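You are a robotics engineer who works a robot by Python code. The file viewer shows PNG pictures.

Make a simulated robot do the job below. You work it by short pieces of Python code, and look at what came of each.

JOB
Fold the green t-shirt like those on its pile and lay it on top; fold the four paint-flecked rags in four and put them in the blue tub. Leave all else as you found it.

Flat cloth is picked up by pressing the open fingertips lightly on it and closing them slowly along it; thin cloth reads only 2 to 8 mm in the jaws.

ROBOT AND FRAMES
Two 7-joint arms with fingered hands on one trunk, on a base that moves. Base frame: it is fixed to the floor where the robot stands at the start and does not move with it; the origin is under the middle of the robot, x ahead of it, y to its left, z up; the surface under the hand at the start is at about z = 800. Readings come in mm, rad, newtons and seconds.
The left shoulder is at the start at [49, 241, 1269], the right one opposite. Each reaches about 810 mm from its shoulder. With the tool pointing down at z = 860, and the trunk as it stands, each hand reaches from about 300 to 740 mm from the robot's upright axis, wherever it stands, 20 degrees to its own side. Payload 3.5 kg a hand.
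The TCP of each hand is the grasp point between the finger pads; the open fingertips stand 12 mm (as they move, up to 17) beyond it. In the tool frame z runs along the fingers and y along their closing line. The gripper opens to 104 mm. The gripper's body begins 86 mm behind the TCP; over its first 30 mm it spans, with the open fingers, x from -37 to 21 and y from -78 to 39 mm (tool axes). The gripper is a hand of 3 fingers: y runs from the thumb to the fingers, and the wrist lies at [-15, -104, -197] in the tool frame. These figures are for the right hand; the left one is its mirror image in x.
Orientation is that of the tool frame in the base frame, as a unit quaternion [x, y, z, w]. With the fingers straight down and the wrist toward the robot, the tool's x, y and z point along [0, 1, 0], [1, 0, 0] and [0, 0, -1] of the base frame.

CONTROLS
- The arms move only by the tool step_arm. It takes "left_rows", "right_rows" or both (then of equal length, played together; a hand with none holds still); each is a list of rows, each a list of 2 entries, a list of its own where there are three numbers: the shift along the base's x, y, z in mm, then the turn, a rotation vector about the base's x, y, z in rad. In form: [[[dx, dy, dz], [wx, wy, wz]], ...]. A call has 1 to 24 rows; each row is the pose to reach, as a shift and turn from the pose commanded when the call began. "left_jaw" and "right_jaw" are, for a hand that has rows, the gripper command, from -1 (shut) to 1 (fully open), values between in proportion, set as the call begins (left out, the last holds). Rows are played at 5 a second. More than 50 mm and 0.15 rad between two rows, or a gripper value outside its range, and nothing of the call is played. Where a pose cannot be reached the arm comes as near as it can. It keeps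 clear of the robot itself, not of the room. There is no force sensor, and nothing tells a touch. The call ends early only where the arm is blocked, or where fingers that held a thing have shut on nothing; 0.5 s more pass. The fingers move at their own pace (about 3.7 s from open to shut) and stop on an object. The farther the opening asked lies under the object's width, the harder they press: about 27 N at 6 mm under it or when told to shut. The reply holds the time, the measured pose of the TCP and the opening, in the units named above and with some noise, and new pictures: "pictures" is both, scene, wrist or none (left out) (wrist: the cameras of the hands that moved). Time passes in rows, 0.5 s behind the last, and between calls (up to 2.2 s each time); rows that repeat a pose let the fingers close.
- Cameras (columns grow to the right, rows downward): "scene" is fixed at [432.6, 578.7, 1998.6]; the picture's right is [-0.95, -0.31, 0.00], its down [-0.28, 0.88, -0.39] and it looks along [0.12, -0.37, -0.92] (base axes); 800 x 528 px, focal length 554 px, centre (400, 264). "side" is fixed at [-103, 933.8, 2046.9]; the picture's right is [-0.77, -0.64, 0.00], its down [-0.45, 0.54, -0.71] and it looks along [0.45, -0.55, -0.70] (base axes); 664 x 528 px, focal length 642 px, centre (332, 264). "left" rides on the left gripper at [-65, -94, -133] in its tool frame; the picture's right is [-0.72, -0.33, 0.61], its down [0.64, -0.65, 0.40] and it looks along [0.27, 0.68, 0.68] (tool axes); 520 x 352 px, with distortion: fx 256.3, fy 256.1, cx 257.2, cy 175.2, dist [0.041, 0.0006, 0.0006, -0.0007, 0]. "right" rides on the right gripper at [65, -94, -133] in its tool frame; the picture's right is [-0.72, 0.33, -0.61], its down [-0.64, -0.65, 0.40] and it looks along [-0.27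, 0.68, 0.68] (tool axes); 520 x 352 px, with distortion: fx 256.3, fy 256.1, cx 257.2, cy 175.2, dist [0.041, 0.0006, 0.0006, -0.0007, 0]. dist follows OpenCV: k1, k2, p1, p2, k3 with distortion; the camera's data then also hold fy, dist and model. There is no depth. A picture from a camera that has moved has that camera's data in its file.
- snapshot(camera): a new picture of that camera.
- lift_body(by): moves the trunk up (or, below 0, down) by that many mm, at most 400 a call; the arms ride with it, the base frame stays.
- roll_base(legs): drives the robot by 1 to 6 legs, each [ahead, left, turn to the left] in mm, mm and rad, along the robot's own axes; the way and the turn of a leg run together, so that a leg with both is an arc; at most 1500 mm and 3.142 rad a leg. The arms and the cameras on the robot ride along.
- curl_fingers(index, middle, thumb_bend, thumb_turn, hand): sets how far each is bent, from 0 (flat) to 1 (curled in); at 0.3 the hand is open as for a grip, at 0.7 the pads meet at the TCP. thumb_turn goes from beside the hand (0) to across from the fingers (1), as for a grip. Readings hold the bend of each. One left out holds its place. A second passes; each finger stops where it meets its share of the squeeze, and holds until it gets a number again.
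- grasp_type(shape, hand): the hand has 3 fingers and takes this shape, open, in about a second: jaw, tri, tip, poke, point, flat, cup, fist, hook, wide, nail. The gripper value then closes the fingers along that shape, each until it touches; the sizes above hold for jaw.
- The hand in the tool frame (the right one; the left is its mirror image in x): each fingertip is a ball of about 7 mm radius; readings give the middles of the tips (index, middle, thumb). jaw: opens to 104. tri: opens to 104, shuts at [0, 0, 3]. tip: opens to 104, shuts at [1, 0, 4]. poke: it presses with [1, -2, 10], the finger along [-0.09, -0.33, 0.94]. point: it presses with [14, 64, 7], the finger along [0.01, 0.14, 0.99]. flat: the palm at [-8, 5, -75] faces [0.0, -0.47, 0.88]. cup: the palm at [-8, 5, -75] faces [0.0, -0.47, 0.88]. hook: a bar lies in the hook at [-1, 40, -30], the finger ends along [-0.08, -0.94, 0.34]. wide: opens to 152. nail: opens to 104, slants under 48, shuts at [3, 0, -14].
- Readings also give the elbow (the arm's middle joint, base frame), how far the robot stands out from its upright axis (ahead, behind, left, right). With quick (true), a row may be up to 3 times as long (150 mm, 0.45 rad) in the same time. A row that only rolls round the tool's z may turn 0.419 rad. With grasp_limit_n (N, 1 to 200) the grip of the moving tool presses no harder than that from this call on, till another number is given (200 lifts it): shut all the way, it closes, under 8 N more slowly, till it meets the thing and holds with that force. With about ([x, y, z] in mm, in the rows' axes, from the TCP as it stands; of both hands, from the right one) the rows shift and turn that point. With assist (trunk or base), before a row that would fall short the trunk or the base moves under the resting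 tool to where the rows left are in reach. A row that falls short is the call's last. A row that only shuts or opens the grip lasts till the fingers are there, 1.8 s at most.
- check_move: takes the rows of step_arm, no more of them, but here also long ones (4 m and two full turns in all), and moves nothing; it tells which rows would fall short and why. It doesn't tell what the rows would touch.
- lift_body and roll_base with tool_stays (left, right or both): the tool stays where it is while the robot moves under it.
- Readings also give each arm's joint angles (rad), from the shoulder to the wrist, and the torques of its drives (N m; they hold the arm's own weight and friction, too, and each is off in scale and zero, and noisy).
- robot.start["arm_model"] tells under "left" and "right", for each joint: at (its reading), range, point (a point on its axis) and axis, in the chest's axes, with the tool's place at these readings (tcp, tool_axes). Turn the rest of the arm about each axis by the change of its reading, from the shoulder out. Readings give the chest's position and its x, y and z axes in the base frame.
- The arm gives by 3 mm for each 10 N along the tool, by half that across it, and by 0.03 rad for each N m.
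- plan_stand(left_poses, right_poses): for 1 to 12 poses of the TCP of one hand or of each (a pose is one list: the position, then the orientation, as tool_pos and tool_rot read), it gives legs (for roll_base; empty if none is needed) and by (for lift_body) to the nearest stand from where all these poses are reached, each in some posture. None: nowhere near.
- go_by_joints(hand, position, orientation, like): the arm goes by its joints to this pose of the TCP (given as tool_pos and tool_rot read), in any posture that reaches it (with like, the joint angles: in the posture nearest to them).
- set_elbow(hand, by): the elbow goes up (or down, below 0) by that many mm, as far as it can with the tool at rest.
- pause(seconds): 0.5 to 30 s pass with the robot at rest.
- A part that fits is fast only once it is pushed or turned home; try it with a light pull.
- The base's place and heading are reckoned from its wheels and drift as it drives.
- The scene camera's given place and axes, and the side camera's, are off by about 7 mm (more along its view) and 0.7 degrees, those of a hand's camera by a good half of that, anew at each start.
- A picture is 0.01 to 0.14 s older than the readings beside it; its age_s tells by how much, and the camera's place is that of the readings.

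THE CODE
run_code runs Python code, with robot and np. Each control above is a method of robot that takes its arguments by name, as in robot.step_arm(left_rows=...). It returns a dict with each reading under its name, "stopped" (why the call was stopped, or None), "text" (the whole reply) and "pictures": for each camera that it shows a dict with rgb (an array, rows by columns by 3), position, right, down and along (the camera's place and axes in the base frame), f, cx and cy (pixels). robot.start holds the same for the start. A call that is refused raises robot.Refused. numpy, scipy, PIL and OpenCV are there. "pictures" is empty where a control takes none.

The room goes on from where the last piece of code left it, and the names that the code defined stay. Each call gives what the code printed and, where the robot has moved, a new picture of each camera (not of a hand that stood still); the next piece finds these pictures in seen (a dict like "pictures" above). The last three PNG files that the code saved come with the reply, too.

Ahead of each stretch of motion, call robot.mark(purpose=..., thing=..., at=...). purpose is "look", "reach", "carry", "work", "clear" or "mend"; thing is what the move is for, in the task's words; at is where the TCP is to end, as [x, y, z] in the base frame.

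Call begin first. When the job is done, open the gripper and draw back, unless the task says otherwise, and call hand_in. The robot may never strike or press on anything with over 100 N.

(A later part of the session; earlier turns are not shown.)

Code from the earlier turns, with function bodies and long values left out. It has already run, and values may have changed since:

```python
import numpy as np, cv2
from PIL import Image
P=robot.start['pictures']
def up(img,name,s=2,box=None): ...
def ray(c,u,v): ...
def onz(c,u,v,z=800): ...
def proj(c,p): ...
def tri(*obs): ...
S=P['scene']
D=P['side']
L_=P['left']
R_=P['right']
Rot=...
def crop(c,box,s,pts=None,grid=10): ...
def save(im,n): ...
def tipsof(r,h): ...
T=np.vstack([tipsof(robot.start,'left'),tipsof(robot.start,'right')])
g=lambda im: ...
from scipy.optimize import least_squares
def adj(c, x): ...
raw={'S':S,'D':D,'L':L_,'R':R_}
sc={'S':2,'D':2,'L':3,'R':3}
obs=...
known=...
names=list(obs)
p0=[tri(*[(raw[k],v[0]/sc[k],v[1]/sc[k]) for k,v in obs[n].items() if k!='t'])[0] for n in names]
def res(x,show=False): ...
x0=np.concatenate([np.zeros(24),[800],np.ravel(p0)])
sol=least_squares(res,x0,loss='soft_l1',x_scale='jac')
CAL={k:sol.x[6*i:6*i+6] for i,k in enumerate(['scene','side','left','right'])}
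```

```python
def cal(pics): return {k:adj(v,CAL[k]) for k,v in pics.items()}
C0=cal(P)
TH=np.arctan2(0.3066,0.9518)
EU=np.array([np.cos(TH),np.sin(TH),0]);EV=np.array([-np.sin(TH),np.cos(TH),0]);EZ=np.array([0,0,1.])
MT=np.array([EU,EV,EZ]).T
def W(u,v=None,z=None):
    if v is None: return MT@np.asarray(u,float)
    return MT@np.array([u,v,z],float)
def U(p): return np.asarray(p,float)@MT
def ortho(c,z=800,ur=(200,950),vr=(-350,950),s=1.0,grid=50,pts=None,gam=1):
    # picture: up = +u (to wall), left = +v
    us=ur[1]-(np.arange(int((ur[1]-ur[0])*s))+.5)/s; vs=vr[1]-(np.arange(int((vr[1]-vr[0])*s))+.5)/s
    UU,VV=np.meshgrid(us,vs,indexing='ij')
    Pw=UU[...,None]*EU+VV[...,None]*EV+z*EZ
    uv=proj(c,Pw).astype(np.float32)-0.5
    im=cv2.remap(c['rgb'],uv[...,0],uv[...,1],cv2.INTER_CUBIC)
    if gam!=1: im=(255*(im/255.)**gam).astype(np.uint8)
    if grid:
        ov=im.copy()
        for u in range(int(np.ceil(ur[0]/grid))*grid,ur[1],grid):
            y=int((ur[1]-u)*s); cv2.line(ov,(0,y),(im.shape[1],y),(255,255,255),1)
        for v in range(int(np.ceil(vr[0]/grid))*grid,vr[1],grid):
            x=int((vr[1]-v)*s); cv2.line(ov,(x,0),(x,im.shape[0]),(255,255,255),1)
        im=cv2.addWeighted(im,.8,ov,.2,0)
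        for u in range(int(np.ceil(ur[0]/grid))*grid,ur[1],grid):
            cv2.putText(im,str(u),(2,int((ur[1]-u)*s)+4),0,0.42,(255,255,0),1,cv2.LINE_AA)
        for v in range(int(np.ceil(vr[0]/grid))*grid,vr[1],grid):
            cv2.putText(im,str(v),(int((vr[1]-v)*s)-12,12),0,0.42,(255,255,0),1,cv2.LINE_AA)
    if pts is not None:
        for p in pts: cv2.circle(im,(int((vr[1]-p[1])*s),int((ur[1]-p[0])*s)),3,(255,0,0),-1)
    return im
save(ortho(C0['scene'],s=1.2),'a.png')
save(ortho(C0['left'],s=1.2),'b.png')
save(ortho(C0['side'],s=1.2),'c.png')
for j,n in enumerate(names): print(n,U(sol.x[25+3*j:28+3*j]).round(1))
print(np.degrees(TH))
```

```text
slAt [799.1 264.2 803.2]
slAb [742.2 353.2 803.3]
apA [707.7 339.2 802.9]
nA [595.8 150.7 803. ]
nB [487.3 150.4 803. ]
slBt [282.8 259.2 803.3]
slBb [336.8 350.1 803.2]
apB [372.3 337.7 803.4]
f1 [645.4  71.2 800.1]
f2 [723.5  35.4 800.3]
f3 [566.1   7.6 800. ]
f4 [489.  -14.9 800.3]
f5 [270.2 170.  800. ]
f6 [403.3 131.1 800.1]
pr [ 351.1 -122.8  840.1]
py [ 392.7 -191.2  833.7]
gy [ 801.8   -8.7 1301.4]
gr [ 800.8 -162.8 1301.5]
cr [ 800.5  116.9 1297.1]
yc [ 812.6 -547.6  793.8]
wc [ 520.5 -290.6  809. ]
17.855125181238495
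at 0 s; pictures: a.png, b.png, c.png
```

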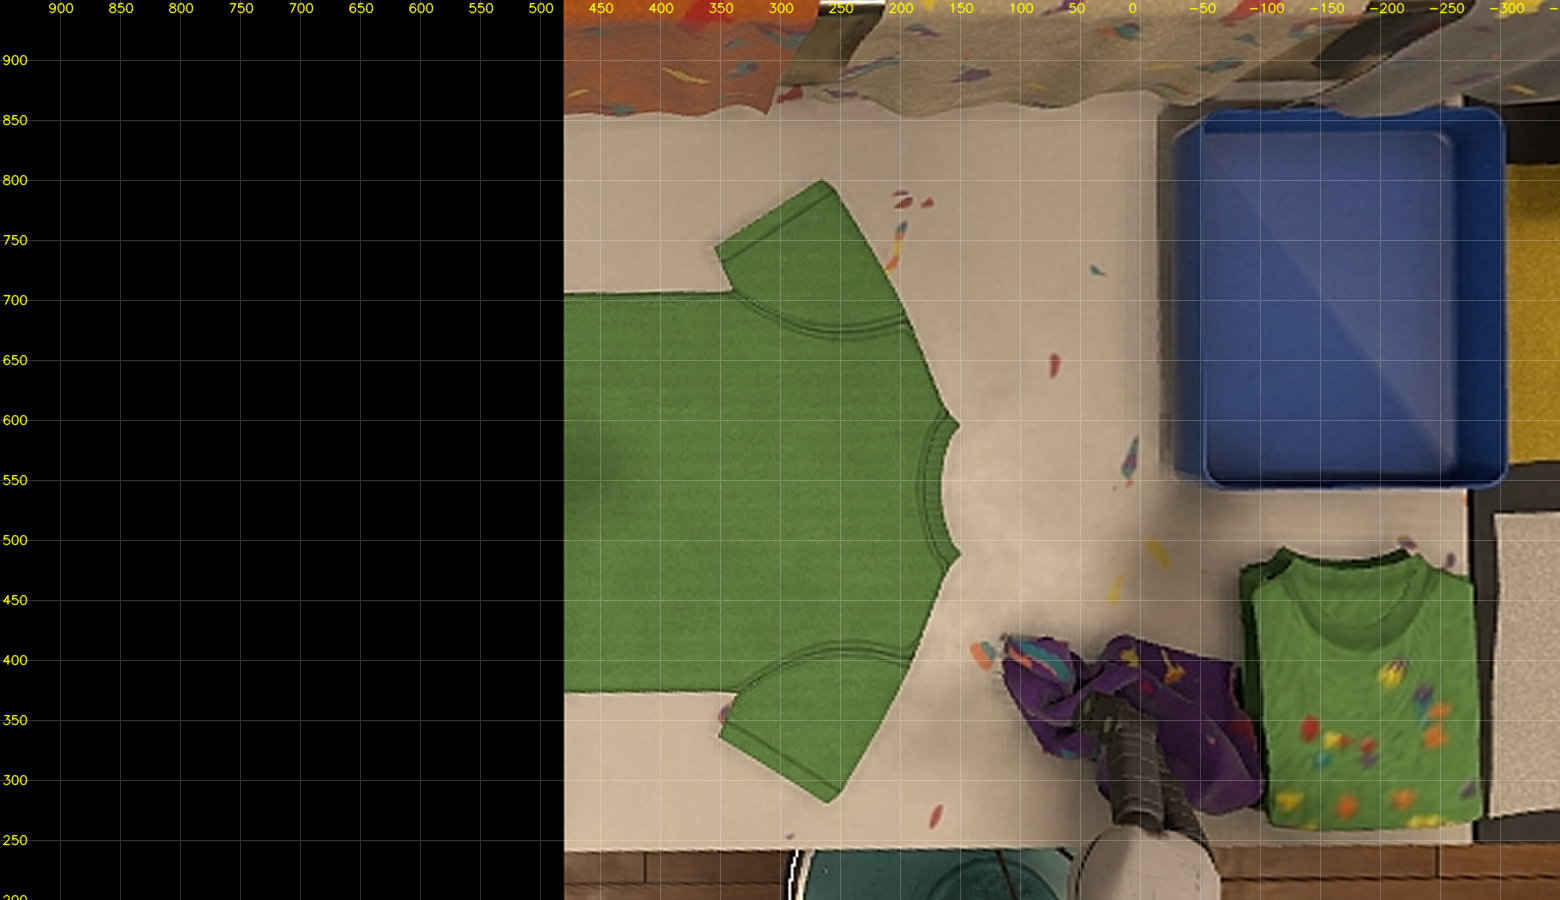

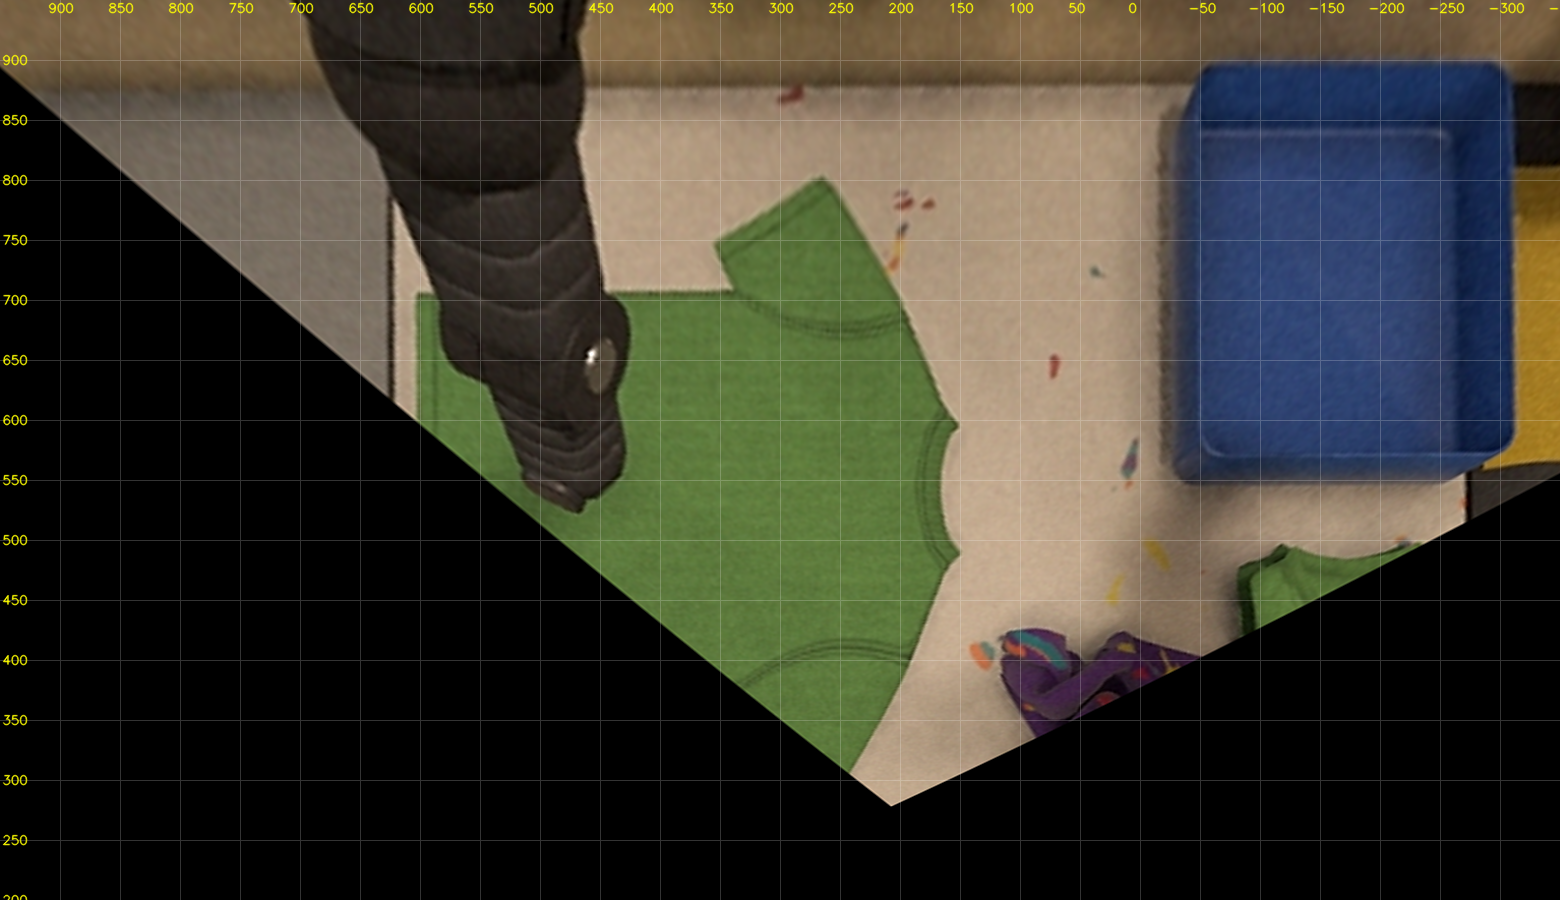

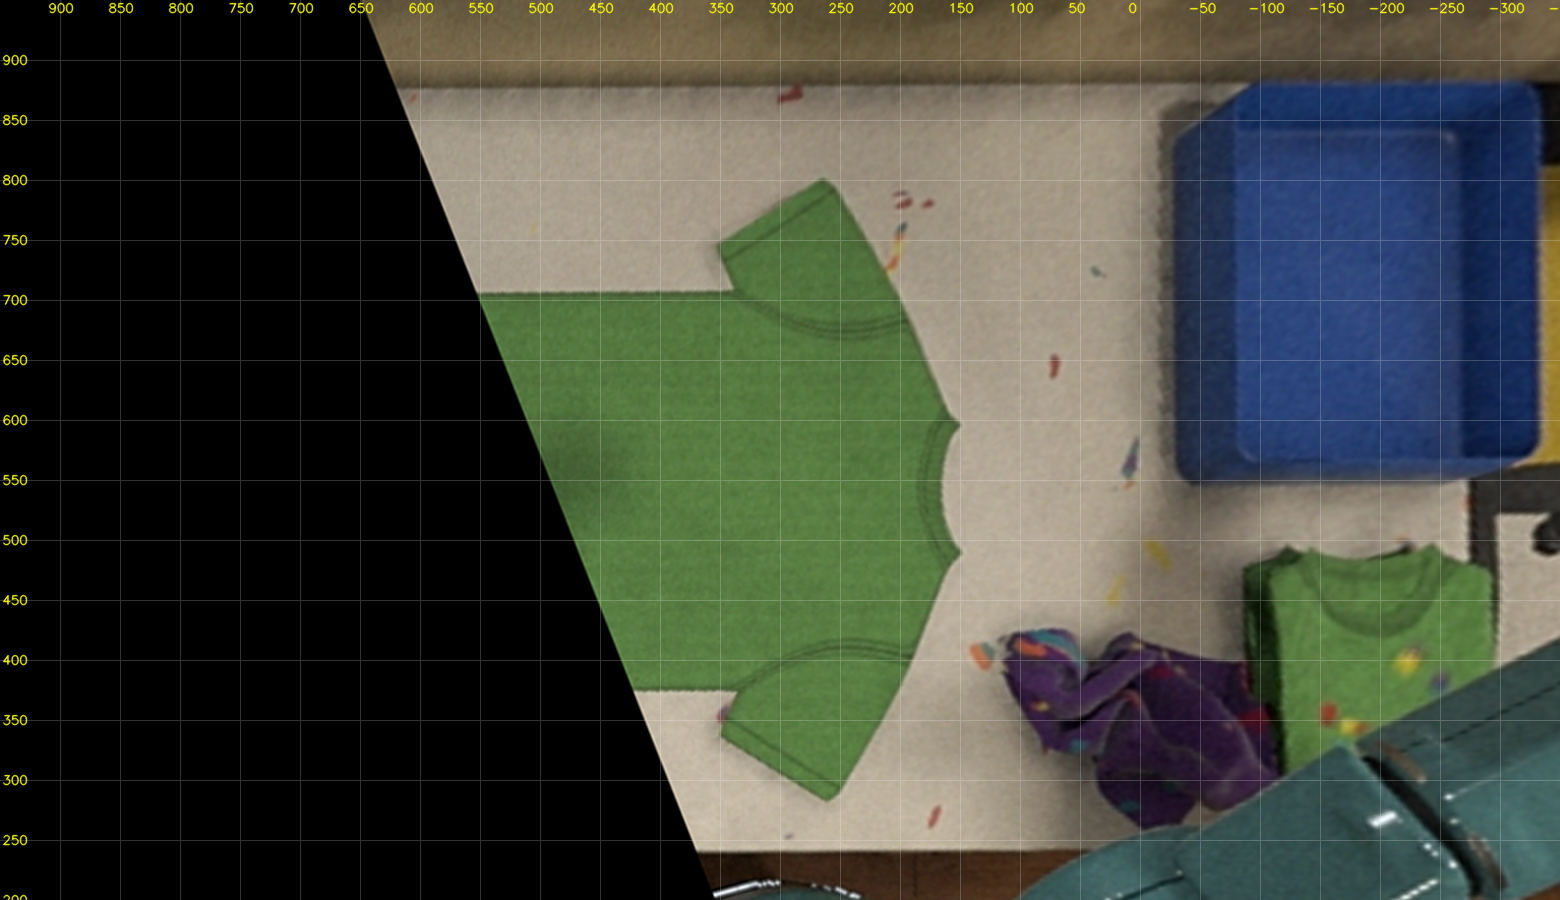

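```python
S,D,L_,R_=C0['scene'],C0['side'],C0['left'],C0['right']
def tr(**k):
    cams={'S':(S,2),'D':(D,2),'L':(L_,3),'R':(R_,3)}
    p,e=tri(*[(cams[a][0],b[0]/cams[a][1],b[1]/cams[a][1]) for a,b in k.items()]); return U(p).round(),e
print('grey BL',tr(L=(897,291),R=(437,225),D=(452,448)))
print('grey BR',tr(L=(1062,45),R=(712,370),D=(535,338),S=(590,275)))
print('grey backBL',tr(L=(866,262),D=(437,426)))
print('grey TL',tr(L=(742,100),D=(416,299),S=(503,375)))
print('grey TR',tr(R=(876,222),D=(518,190),S=(535,121)))
print('cream BR',tr(L=(853,348),R=(338,150),D=(423,484),S=(572,557)))
print('cream BL',tr(L=(684,577),D=(298,638),S=(535,838)))
print('cream TR',tr(L=(697,165),D=(392,328),S=(497,436)))
print('cream TL',tr(D=(252,480),S=(462,777)))
print('orange BR',tr(L=(510,836),D=(288,664),S=(551,874)))
print('orange TR',tr(D=(233,506),S=(455,829)))
def onu(c,x,y,u):
    o,d=ray(c,x,y); o=U(o); d=U(d); return o+d*(u-o[0])/d[0]
print('orange BL',onu(D,64,436,780).round(),'TL',onu(D,19,358,802).round())
for z in (820,835):
    pass
save(np.hstack([ortho(S,z=835,ur=(220,520),vr=(-320,-40),s=2.5,grid=20),ortho(R_,z=835,ur=(220,520),vr=(-320,-40),s=2.5,grid=20)]),'a.png')
save(crop(D,(0,80,300,450),4,grid=20),'b.png')
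save(crop(D,(355,260,460,410),8,grid=10),'c.png')
```

```text
grey BL (array([ 787.,   17., 1119.]), [2.9, 4.4, 3.8])
grey BR (array([ 795., -204., 1121.]), [1.8, 4.8, 3.4, 3.2])
grey backBL (array([ 801.,   20., 1152.]), [0.2, 0.2])
grey TL (array([ 807.,   13., 1307.]), [1.3, 2.5, 2.7])
grey TR (array([ 805., -214., 1309.]), [1.1, 0.4, 1.4])
cream BR (array([ 788.,   82., 1123.]), [3.7, 1.8, 1.2, 2.8])
cream BL (array([ 797.,  311., 1120.]), [0.7, 2.8, 3.0])
cream TR (array([ 805.,   63., 1307.]), [0.5, 1.4, 1.6])
cream TL (array([ 801.,  300., 1312.]), [0.2, 0.2])
orange BR (array([ 702.,  412., 1248.]), [77.1, 6.9, 80.1])
orange TR (array([ 802.,  330., 1308.]), [1.0, 1.0])
orange BL [ 780.  574. 1129.] TL [ 802.  563. 1309.]
at 0 s; pictures: a.png, b.png, c.png
```

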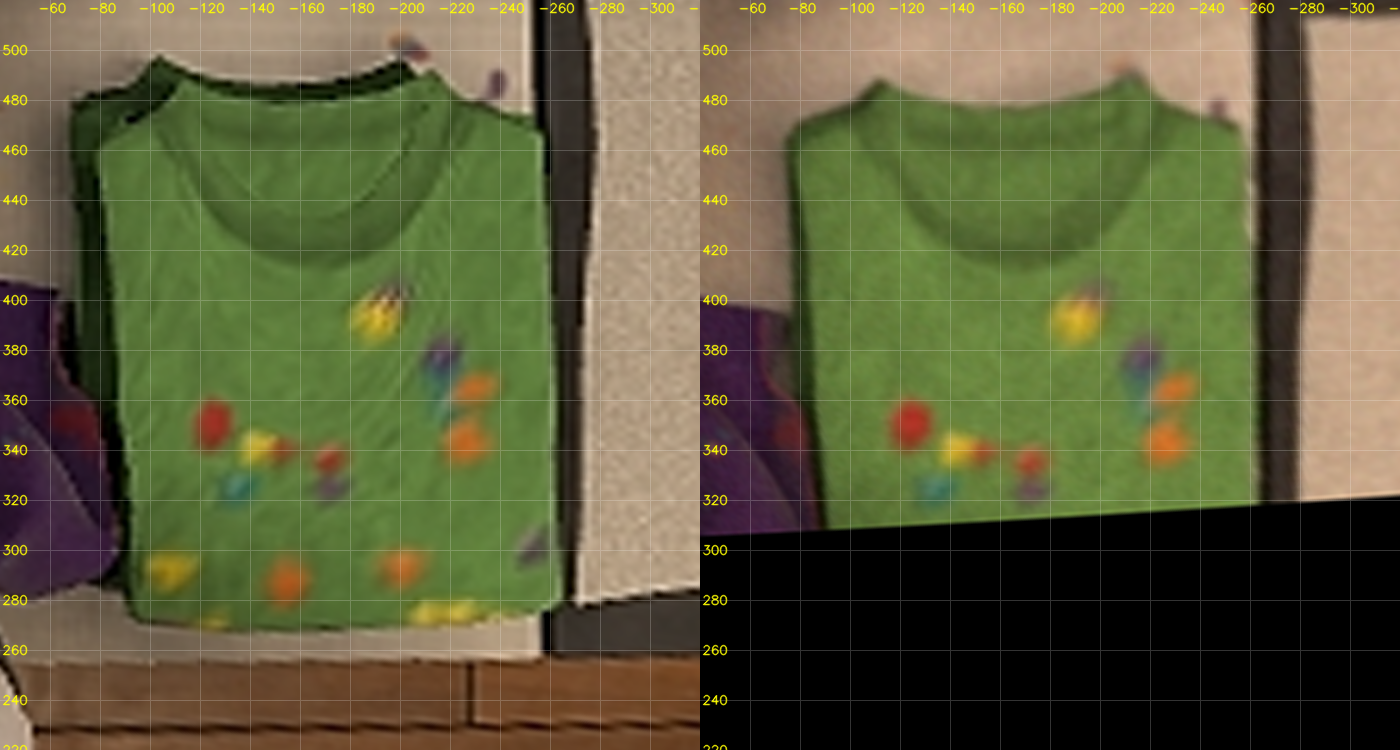

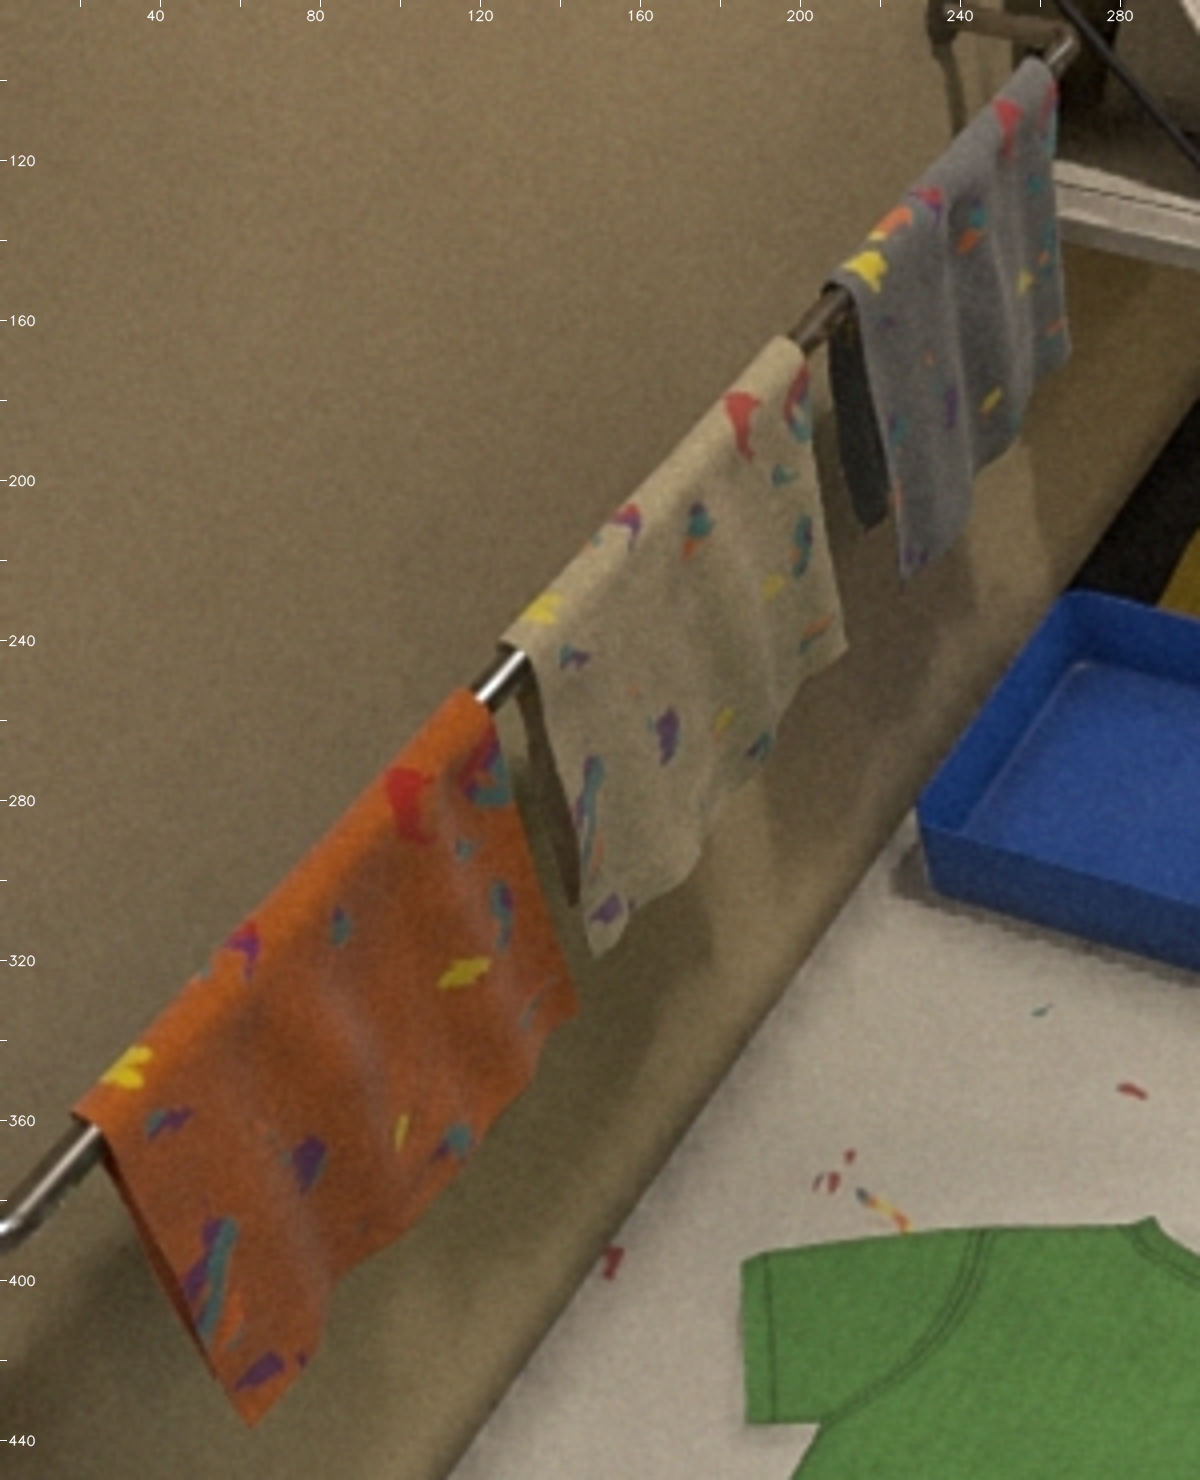

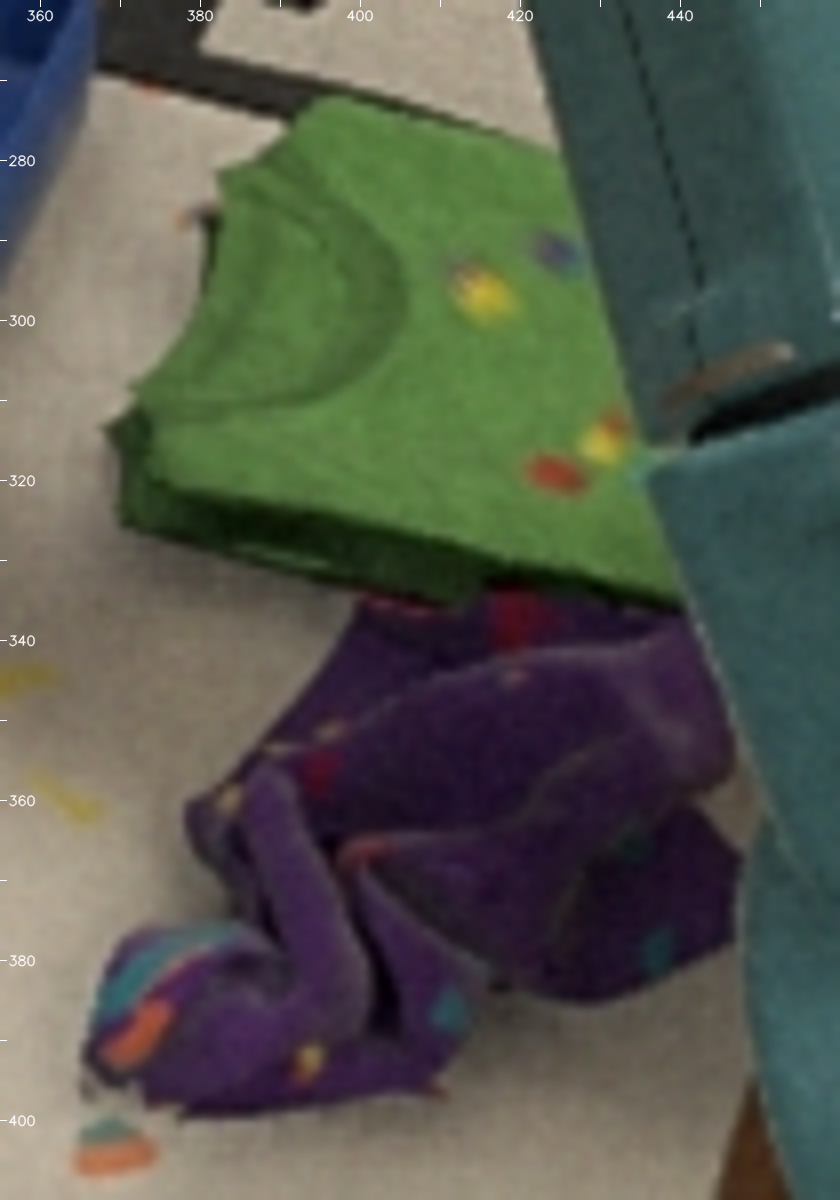

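```python
AM=robot.start['arm_model']
def fk(h,q,full=False):
    m=AM[h];Rm=np.eye(3);t=np.zeros(3);pts=[];axs=[]
    for i in range(7):
        a=np.array(m['axis'][i]);a=a/np.linalg.norm(a);p=np.array(m['point'][i])
        pts.append(Rm@p+t);axs.append(Rm@a)
        Ri=Rot.from_rotvec(a*(q[i]-m['at'][i])).as_matrix()
        t=Rm@(p-Ri@p)+t;Rm=Rm@Ri
    pos=Rm@np.array(m['tcp'])+t;Rt=Rm@np.array(m['tool_axes']).T
    return (pos,Rt,np.array(pts),np.array(axs)) if full else (pos,Rt)
R0=np.array([[0,1,0],[1,0,0],[0,0,-1.]]).T
def Rx(a):return Rot.from_euler('x',a,degrees=True).as_matrix()
def Ry(a):return Rot.from_euler('y',a,degrees=True).as_matrix()
def Rz(a):return Rot.from_euler('z',a,degrees=True).as_matrix()
def ori(yaw=0,pitch=0,roll=0):
    # table frame. yaw: tool y from +u towards +v ; pitch>0: fingers point towards tool +y ; roll about closing line
    return Rz(yaw)@Ry(-pitch)@Rx(roll)@R0
def pose7(p,Rt): return list(map(float,W(p)))+list(map(float,Rot.from_matrix(MT@Rt).as_quat()))
try:
    print(robot.plan_stand(left_poses=[pose7([388,585,815],ori()),pose7([692,585,815],ori())],right_poses=[pose7([300,270,815],ori()),pose7([785,270,815],ori())]))
except Exception as e: print('E',e)
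print('torso',tr(S=(1413,490),D=(1055,553)))
for h in AM:
    pos,Rt,pts,axs=fk(h,AM[h]['at'],True);print(h,pos,(pts-pos)@Rt)
up(D['rgb'],'a.png',4,(400,200,664,528))
up(S['rgb'],'b.png',3,(520,0,800,528))
```

```text
{'stopped': None, 'text': 'legs: None\nby: None', 'legs': None, 'by': None, 'pictures': {}}
torso (array([ 156.,   88., 1265.]), [0.4, 0.4])
left [278.7 349.1 145.3] [[-175.33988 -269.51115  124.51857]
 [-108.33988 -269.47095  124.45827]
 [ -31.66935 -285.79428   79.14894]
 [ 139.73401 -304.15413  -45.96516]
 [ 113.84371 -239.04921 -107.98224]
 [  15.19029 -104.39847 -197.30997]
 [  15.10917  -71.37441 -153.35472]]
right [366.   39.6 166.7] [[-212.75904 -358.56008  138.16926]
 [-279.75904 -358.60698  138.21616]
 [-284.94932 -300.591     69.0068 ]
 [-268.46158 -165.69209  -95.08361]
 [-193.71746 -133.94777 -141.71413]
 [ -15.17842 -104.42171 -197.23283]
 [ -15.16752  -71.37546 -153.40068]]
at 0 s; pictures: scene, side, a.png, b.png
```

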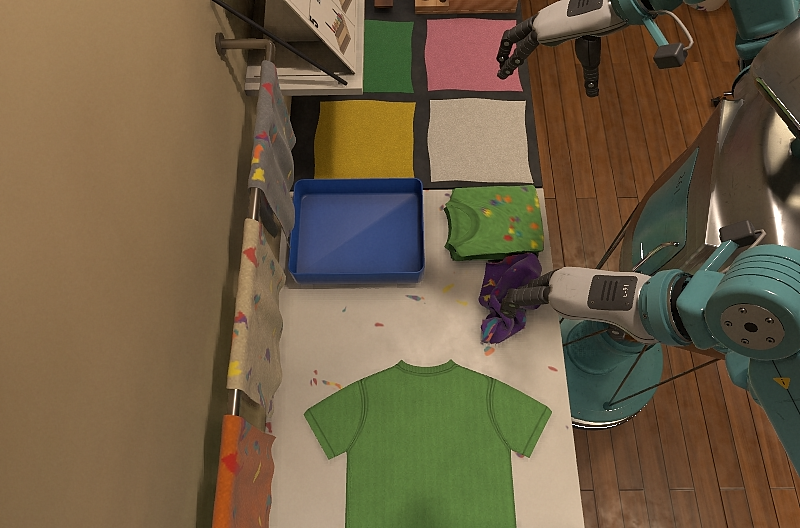

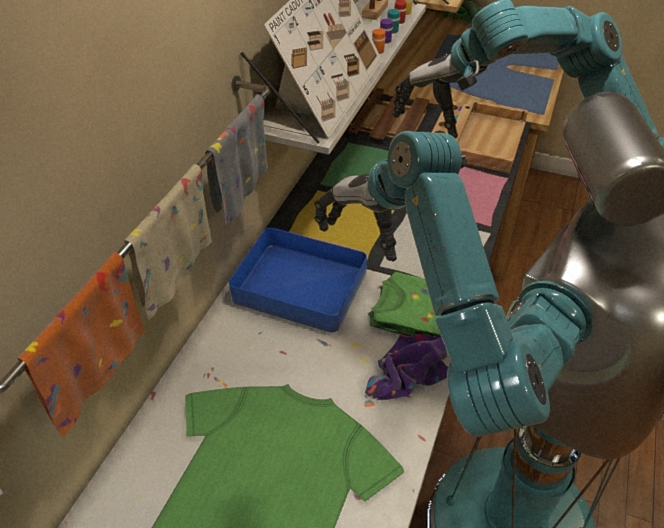

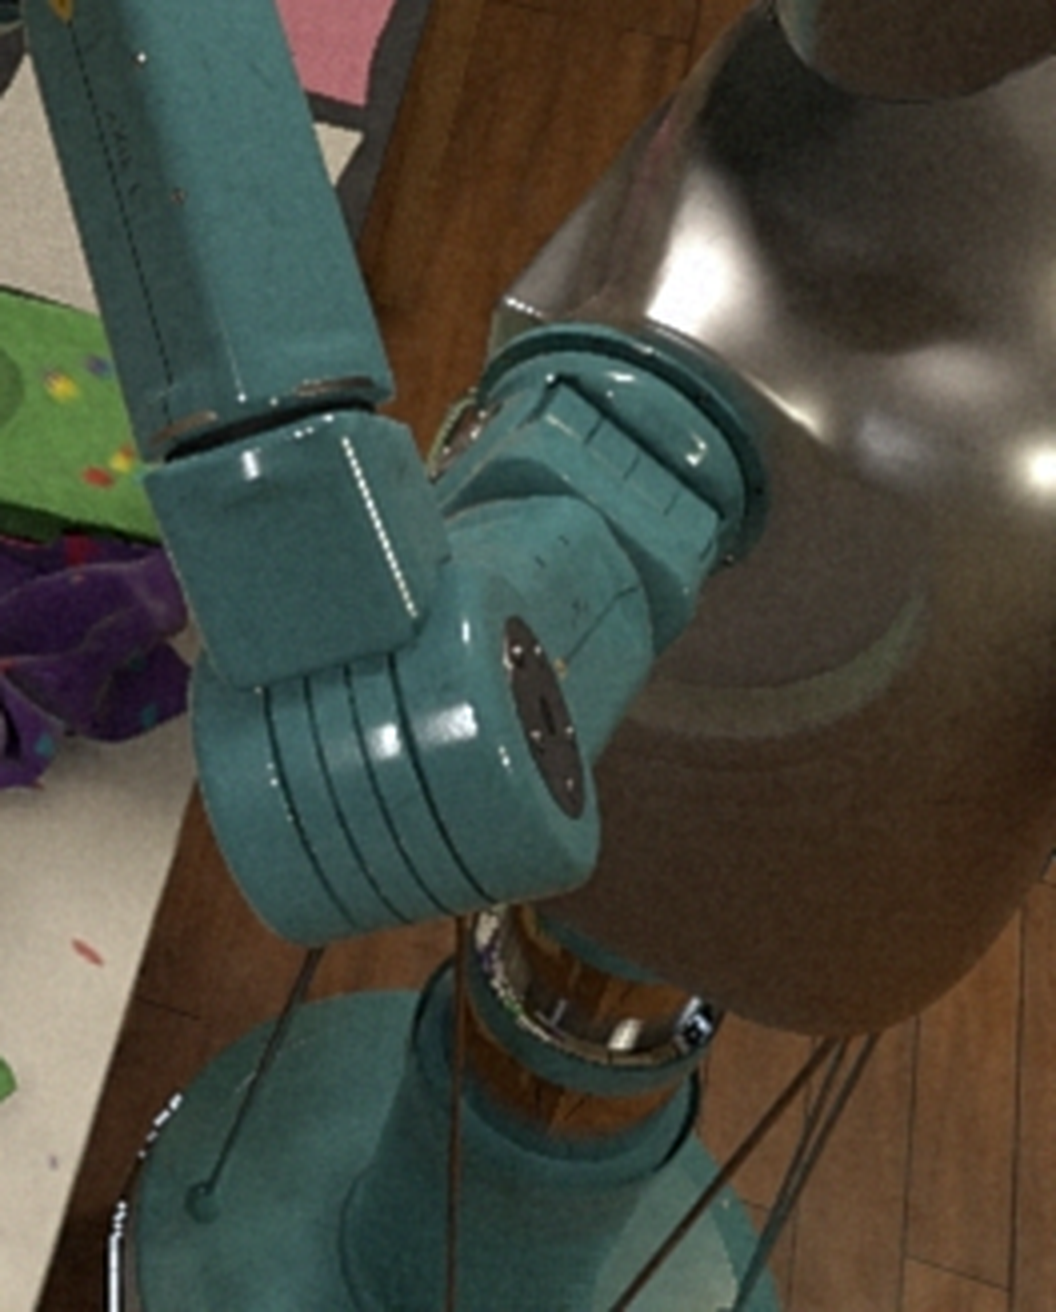

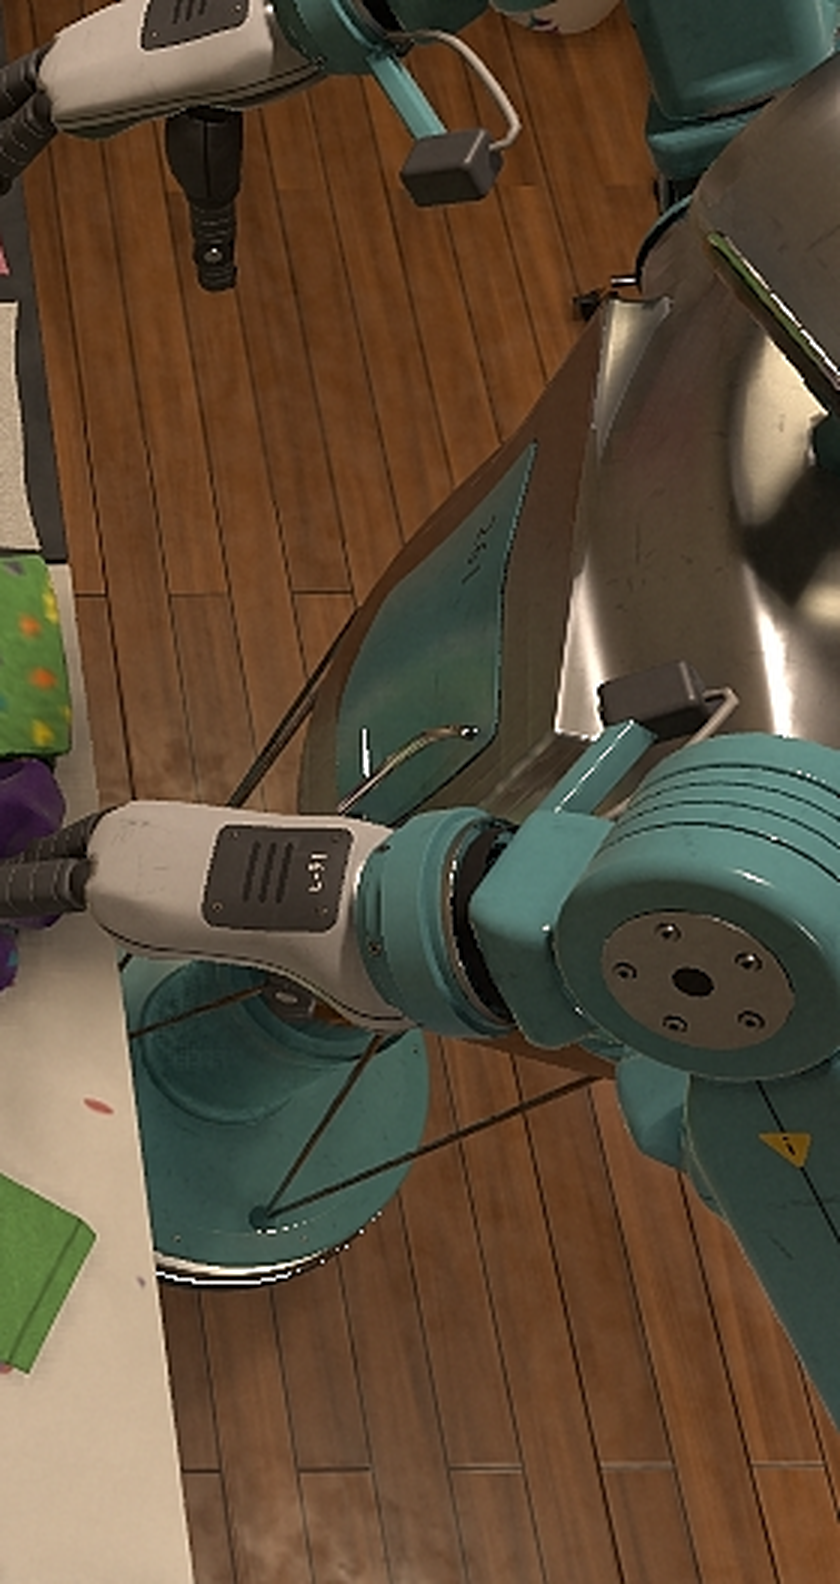

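```python
def ps(l=None,r=None):
    k={}
    if l:k['left_poses']=[pose7(*a) for a in l]
    if r:k['right_poses']=[pose7(*a) for a in r]
    x=robot.plan_stand(**k); return x['text'].replace('\n',' ')
print(ps([([388,585,815],ori()),([530,585,815],ori())],[([300,270,815],ori()),([610,270,815],ori())]))
print(ps([([692,585,815],ori()),([550,585,815],ori())],[([785,270,815],ori()),([470,270,815],ori())]))
print(ps([([692,585,815],ori()),([550,585,815],ori())],[([750,270,815],ori()),([470,270,815],ori())]))
print(ps(None,[([800,-100,815],ori())]))
print(ps(None,[([700,-100,815],ori())]))
def ik(h,pos,Rt,q0,iters=60,pref=None):
    lo,hi=np.array(AM[h]['range']).T; lo=lo+0.03;hi=hi-0.03
    q=np.clip(np.array(q0,float),lo,hi)
    for it in range(iters):
        p,Rc,pts,axs=fk(h,q,True)
        e=np.concatenate([(pos-p)/300,Rot.from_matrix(Rt@Rc.T).as_rotvec()])
        if np.linalg.norm(e)<2e-3 and it>3: break
        J=np.vstack([np.cross(axs,p-pts).T/300,axs.T])
        w=np.ones(7)
        for _ in range(3):
            Jw=J*w; dq=w*(Jw.T@np.linalg.solve(Jw@Jw.T+2e-3*np.eye(6),e))
            bad=((q+dq>hi)&(q>=hi-1e-6))|((q+dq<lo)&(q<=lo+1e-6))
            if not bad.any():break
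            w[bad]=0
        dq*=min(1,0.4/np.abs(dq).max()) if np.abs(dq).max()>0 else 1
        q=np.clip(q+dq,lo,hi)
    p,Rc=fk(h,q)
    return q,np.linalg.norm(pos-p),np.linalg.norm(Rot.from_matrix(Rt@Rc.T).as_rotvec())
def chest(bu,bv,hd=0,dz=0):
    Rc=Rz(hd)@Ry(4.66); return np.array([bu,bv,0])+Rz(hd)@np.array([28,0,1271+dz]),Rc
rng=np.random.default_rng(0)
def reach(h,p,Rt,ch,n=8):
    cp,Rc=ch; pos=Rc.T@(np.array(p)-cp); Rr=Rc.T@Rt
    lo,hi=np.array(AM[h]['range']).T; out=[]
    for i in range(n):
        q0=np.array([0.5,0.5,0,1.2,0,0,0.]) if i==0 else rng.uniform(lo,hi)*0.7
        q,e1,e2=ik(h,pos,Rr,q0)
        if e1<1.5 and e2<0.01: out.append(q)
    return out
for dz in (0,-100,-200):
    ch=chest(0,0,0,dz)
    print(dz,[u for u in range(200,860,20) if reach('right',[u,-160,815],ori(),ch,4)])
```

```text
legs: [[-75.0, 375.0, 0.0], [0.0, 0.0, 0.524]] by: 0.0
legs: [[-75.0, 375.0, 0.0], [0.0, 0.0, 0.262]] by: -200.0
legs: [[-75.0, 375.0, 0.0], [0.0, 0.0, 0.262]] by: -200.0
legs: [[75.0, 225.0, 0.0], [0.0, 0.0, 0.524]] by: -100.0
legs: [[75.0, 75.0, 0.0], [0.0, 0.0, 0.262]] by: -100.0
0 [200, 220, 240, 260, 280, 300, 320, 340, 360, 380, 400, 420, 440, 460, 480, 500, 520, 540, 560, 580, 600, 620, 640, 660]
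-100 [340, 360, 380, 400, 420, 440, 460, 480, 500, 520, 540, 560, 580, 600, 620, 640, 660, 680, 700]
-200 [380, 400, 420, 440, 460, 480, 500, 520, 540, 560, 580, 600, 620, 640, 660, 680, 700, 720]
at 0 s; pictures: scene, side
```

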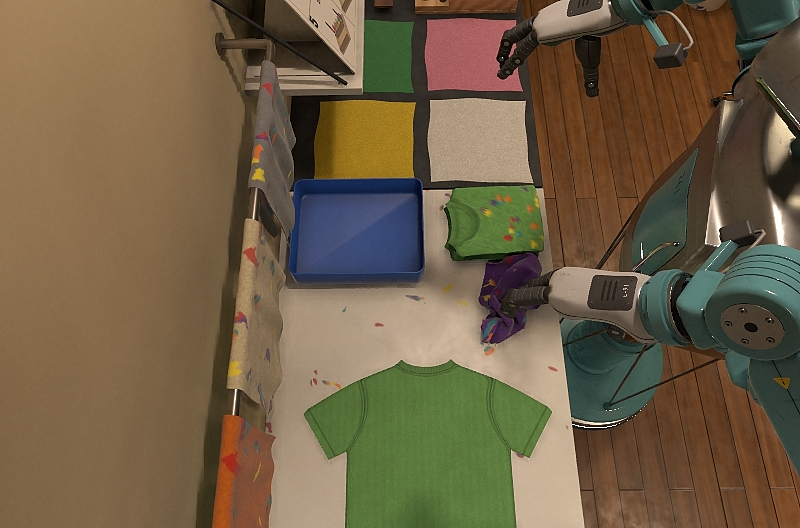

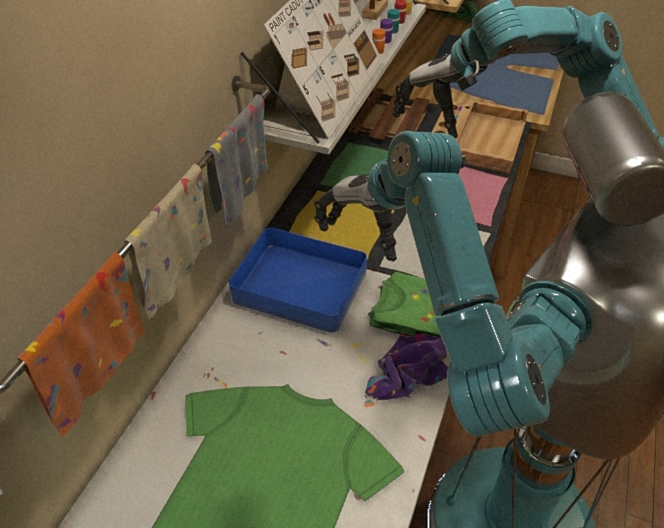

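```python
np.set_printoptions(suppress=True,precision=2,linewidth=160)
def margin(h,q):
    lo,hi=np.array(AM[h]['range']).T; return np.minimum(q-lo,hi-q).min()
ch=chest(45,420,0,0)
for h,p in (('left',[388,585,815]),('right',[310,285,815]),('left',[600,585,815]),('right',[600,285,815])):
    sols=reach(h,p,ori(),ch,40)
    sols.sort(key=lambda q:-margin(h,q))
    print(h,p,len(sols))
    for q in sols[:9]:
        el=ch[1]@fk(h,q,True)[2][3]+ch[0]
        print('  ',q,round(margin(h,q),2),el.round())
```

```text
left [388, 585, 815] 20
   [ 0.12  0.66 -0.86  2.16 -0.11 -1.3   1.05] 0.36 [ 121.  828. 1018.]
   [-0.13  0.4  -0.52  2.16 -0.16 -1.25  0.68] 0.36 [ 59. 765. 987.]
   [ 0.48  0.8  -1.29  2.16 -0.04 -1.32  1.39] 0.36 [ 189.  859. 1061.]
   [-0.18  0.3  -0.43  2.16 -0.18 -1.23  0.56] 0.36 [ 42. 738. 981.]
   [ 0.36  0.77 -1.15  2.16 -0.06 -1.32  1.29] 0.36 [ 168.  852. 1047.]
   [-0.06  0.5  -0.63  2.16 -0.15 -1.27  0.81] 0.36 [ 78. 790. 996.]
   [-0.28  0.01 -0.23  2.16 -0.2  -1.17  0.21] 0.36 [ 12. 658. 977.]
   [-0.11  0.43 -0.55  2.16 -0.16 -1.25  0.72] 0.36 [ 64. 772. 989.]
   [-0.22  0.22 -0.37  2.16 -0.19 -1.21  0.46] 0.36 [ 31. 716. 978.]
right [310, 285, 815] 26
   [ 0.21  0.72 -1.26  2.28 -0.3  -1.46  1.36] 0.23 [ 133.    0. 1028.]
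   [ 0.54  0.76 -1.62  2.28 -0.22 -1.53  1.62] 0.23 [ 198.   -7. 1055.]
   [-0.02  0.64 -1.01  2.28 -0.35 -1.4   1.16] 0.23 [  82.   19. 1013.]
   [-0.36  0.36 -0.62  2.28 -0.41 -1.23  0.74] 0.23 [ -8.  90. 998.]
   [-0.16  0.56 -0.85  2.28 -0.38 -1.34  1.02] 0.23 [  48.   39. 1005.]
   [ 0.33  0.75 -1.39  2.28 -0.27 -1.49  1.46] 0.23 [ 157.   -5. 1038.]
   [ 0.88  0.7  -1.99  2.28 -0.12 -1.58  1.89] 0.23 [ 262.    6. 1088.]
   [-0.51  0.08 -0.41  2.28 -0.4  -1.1   0.41] 0.23 [ -54.  165. 1005.]
   [ 0.6   0.75 -1.68  2.28 -0.21 -1.54  1.66] 0.23 [ 208.   -6. 1059.]
left [600, 585, 815] 28
   [ 1.09  0.54 -1.58  1.4   0.46 -0.91  1.28] 0.94 [ 324.  792. 1123.]
   [ 0.94  0.53 -1.34  1.4   0.4  -0.96  1.12] 0.93 [ 305.  788. 1095.]
   [ 0.76  0.46 -1.04  1.4   0.31 -1.03  0.92] 0.87 [ 281.  773. 1061.]
   [ 0.7   0.42 -0.92  1.4   0.26 -1.05  0.83] 0.82 [ 271.  764. 1047.]
   [ 0.63  0.37 -0.8   1.4   0.21 -1.07  0.74] 0.77 [ 261.  751. 1034.]
   [ 0.63  0.37 -0.79  1.4   0.21 -1.07  0.74] 0.77 [ 261.  751. 1034.]
   [ 0.61  0.35 -0.75  1.4   0.2  -1.07  0.71] 0.75 [ 257.  746. 1030.]
   [ 0.6   0.35 -0.74  1.4   0.19 -1.08  0.7 ] 0.75 [ 256.  745. 1029.]
   [ 1.24  0.52 -1.83  1.4   0.52 -0.84  1.45] 0.74 [ 343.  787. 1153.]
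right [600, 285, 815] 32
   [ 1.05  0.47 -1.51  1.37  0.42 -0.96  1.26] 0.87 [ 326.   70. 1110.]
   [ 1.14  0.47 -1.66  1.37  0.47 -0.93  1.36] 0.87 [ 338.   70. 1128.]
   [ 1.16  0.46 -1.7   1.37  0.48 -0.92  1.38] 0.86 [ 341.   71. 1133.]
   [ 0.97  0.46 -1.38  1.37  0.38 -1.    1.17] 0.86 [ 315.   71. 1094.]
   [ 0.92  0.45 -1.31  1.37  0.36 -1.01  1.13] 0.85 [ 309.   74. 1086.]
   [ 0.92  0.45 -1.31  1.37  0.36 -1.01  1.12] 0.85 [ 309.   74. 1085.]
   [ 0.82  0.41 -1.13  1.37  0.29 -1.05  1.01] 0.81 [ 295.   82. 1065.]
   [ 0.8   0.4  -1.09  1.37  0.28 -1.05  0.98] 0.8 [ 291.   85. 1061.]
   [ 0.77  0.39 -1.04  1.37  0.26 -1.06  0.94] 0.79 [ 286.   88. 1055.]
at 0 s; pictures: none, as the robot has not moved
```

```python
ST={'r':robot.start}
ODO={'t':np.zeros(3),'a':0.0}   # reported(table axes) = Rz(a) @ true + t
def toRep(p): return W(Rz(ODO['a'])@np.asarray(p,float)+ODO['t'])
def toRepR(Rt): return MT@Rz(ODO['a'])@Rt
def fromRep(p): return Rz(-ODO['a'])@(U(p)-ODO['t'])
def fromRepR(Rb): return Rz(-ODO['a'])@MT.T@Rb
def meas(h,r=None):
    r=r or ST['r']
    return fromRep(r[h+'_tool_pos']),fromRepR(Rot.from_quat(r[h+'_tool_rot']).as_matrix())
def basepose(r=None):
    r=r or ST['r']; x,y,a=r['robot x, y, heading']
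    p=fromRep([x,y,0]); return p[0],p[1],np.degrees(a-TH)-ODO['a']
CMD={}
def sync(hs=('left','right')):
    for h in hs:
        r=ST['r'];CMD[h]=(np.array(r[h+'_tool_pos'],float),Rot.from_quat(r[h+'_tool_rot']).as_matrix())
def cmd(h): return fromRep(CMD[h][0]),fromRepR(CMD[h][1])
def ypr(Rt):
    a=Rot.from_matrix(Rt@R0.T).as_euler('ZYX',degrees=True); return np.array([a[0],-a[1],a[2]])
def status():
    r=ST['r']
    print('t',r['time'],'stopped:',r['stopped'],'base',np.round(basepose(),1),'chest',fromRep(r['chest position']).round(),'bow',round(float(np.degrees(np.arcsin(-r['chest axes'][0][2]))),1))
    for h in ('left','right'):
        p,Rt=meas(h);print(' ',h,p.round(1),ypr(Rt).round(1),'cmd',cmd(h)[0].round(1),'open',r[h+'_opening'],'q',np.array(r[h+'_joint angles']),'elb',fromRep(r[h+'_elbow']).round())
def mark(purpose,thing,at): robot.mark(purpose=purpose,thing=thing,at=[round(float(x),1) for x in toRep(at)])
def drive(bu,bv,hd,**k):
    u0,v0,h0=basepose(); th=np.radians(hd-h0)
    d=(Rz(-h0)@np.array([bu-u0,bv-v0,0]))[:2]
    if abs(th)>1e-4:
        V=np.array([[np.sin(th),-(1-np.cos(th))],[1-np.cos(th),np.sin(th)]])/th; d=np.linalg.solve(V,d)
    r=robot.roll_base(legs=[[float(d[0]),float(d[1]),float(th)]],**k);ST['r']=r;sync();return r
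def camfix(k,c):
    c=adj(c,CAL[k])
    if k in ('left','right'):
        c['position']=W(fromRep(c['position']))
        for a in ('right','down','along'): c[a]=MT@Rz(-ODO['a'])@MT.T@c[a]
    return c
def snap(k):
    r=robot.snapshot(camera=k); return camfix(k,r['pictures'][k])
sync()
mark('reach','green t-shirt',[388,585,900])
r=drive(48,400,0)
print(r['text']);status()
```

```text
time: 3.1
left_tool_pos: [118.9, 825.2, 1393.1]
left_tool_rot: [0.588, 0.809, -0.001, 0.0]
left_opening: 103.6
left_shape: jaw
left_bend: [0.3, 0.3, 0.3, 0.97]
left_fingertips: [[-6.8, 58.7, 3.6], [10.3, 58.9, 4.2], [0.9, -58.8, 2.1]]
left_joint angles: [0.428, 2.131, 0.494, 1.911, 2.121, -1.518, 0.55]
left_joint torques: [2.1, 6.94, 4.16, -3.64, -0.29, 0.55, 0.0]
left_elbow: [-214.0, 865.0, 1440.0]
right_tool_pos: [298.7, 557.9, 1407.3]
right_tool_rot: [0.588, 0.809, 0.0, 0.0]
right_opening: 103.6
right_shape: jaw
right_bend: [0.3, 0.3, 0.3, 0.97]
right_fingertips: [[5.6, 58.5, 2.6], [-10.8, 58.4, 4.0], [-0.4, -58.0, 2.1]]
right_joint angles: [2.525, 0.056, -1.499, 1.297, -1.374, 1.712, -1.88]
right_joint torques: [7.76, 3.2, 3.24, -2.97, -0.5, -0.29, 0.1]
right_elbow: [224.0, 252.0, 1503.0]
trunk travel left (down, up): [-365.0, 389.0]
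robot x, y, heading: [-74.1, 398.9, 0.309]
stands out: [480.0, 240.0, 560.0, 300.0]
chest position: [-49.2, 403.9, 1270.9]
chest axes: [[0.9483, 0.3067, -0.0814], [-0.3077, 0.9515, 0.0003], [0.0775, 0.0247, 0.9967]]
t 3.1 stopped: None base [ 51.8 402.4  -0.2] chest [  77.  400. 1271.] bow 4.7
  left [ 366.2  749.  1393.1] [ 0.1 -0.1 -0.1] cmd [ 366.2  749.  1393.1] open 103.6 q [ 0.43  2.13  0.49  1.91  2.12 -1.52  0.55] elb [  62.  889. 1440.]
  right [ 455.4  439.4 1407.3] [ 0.1 -0.   0. ] cmd [ 455.4  439.4 1407.3] open 103.6 q [ 2.52  0.06 -1.5   1.3  -1.37  1.71 -1.88] elb [ 290.  171. 1503.]
at 3 s; pictures: scene, right, left, side
```

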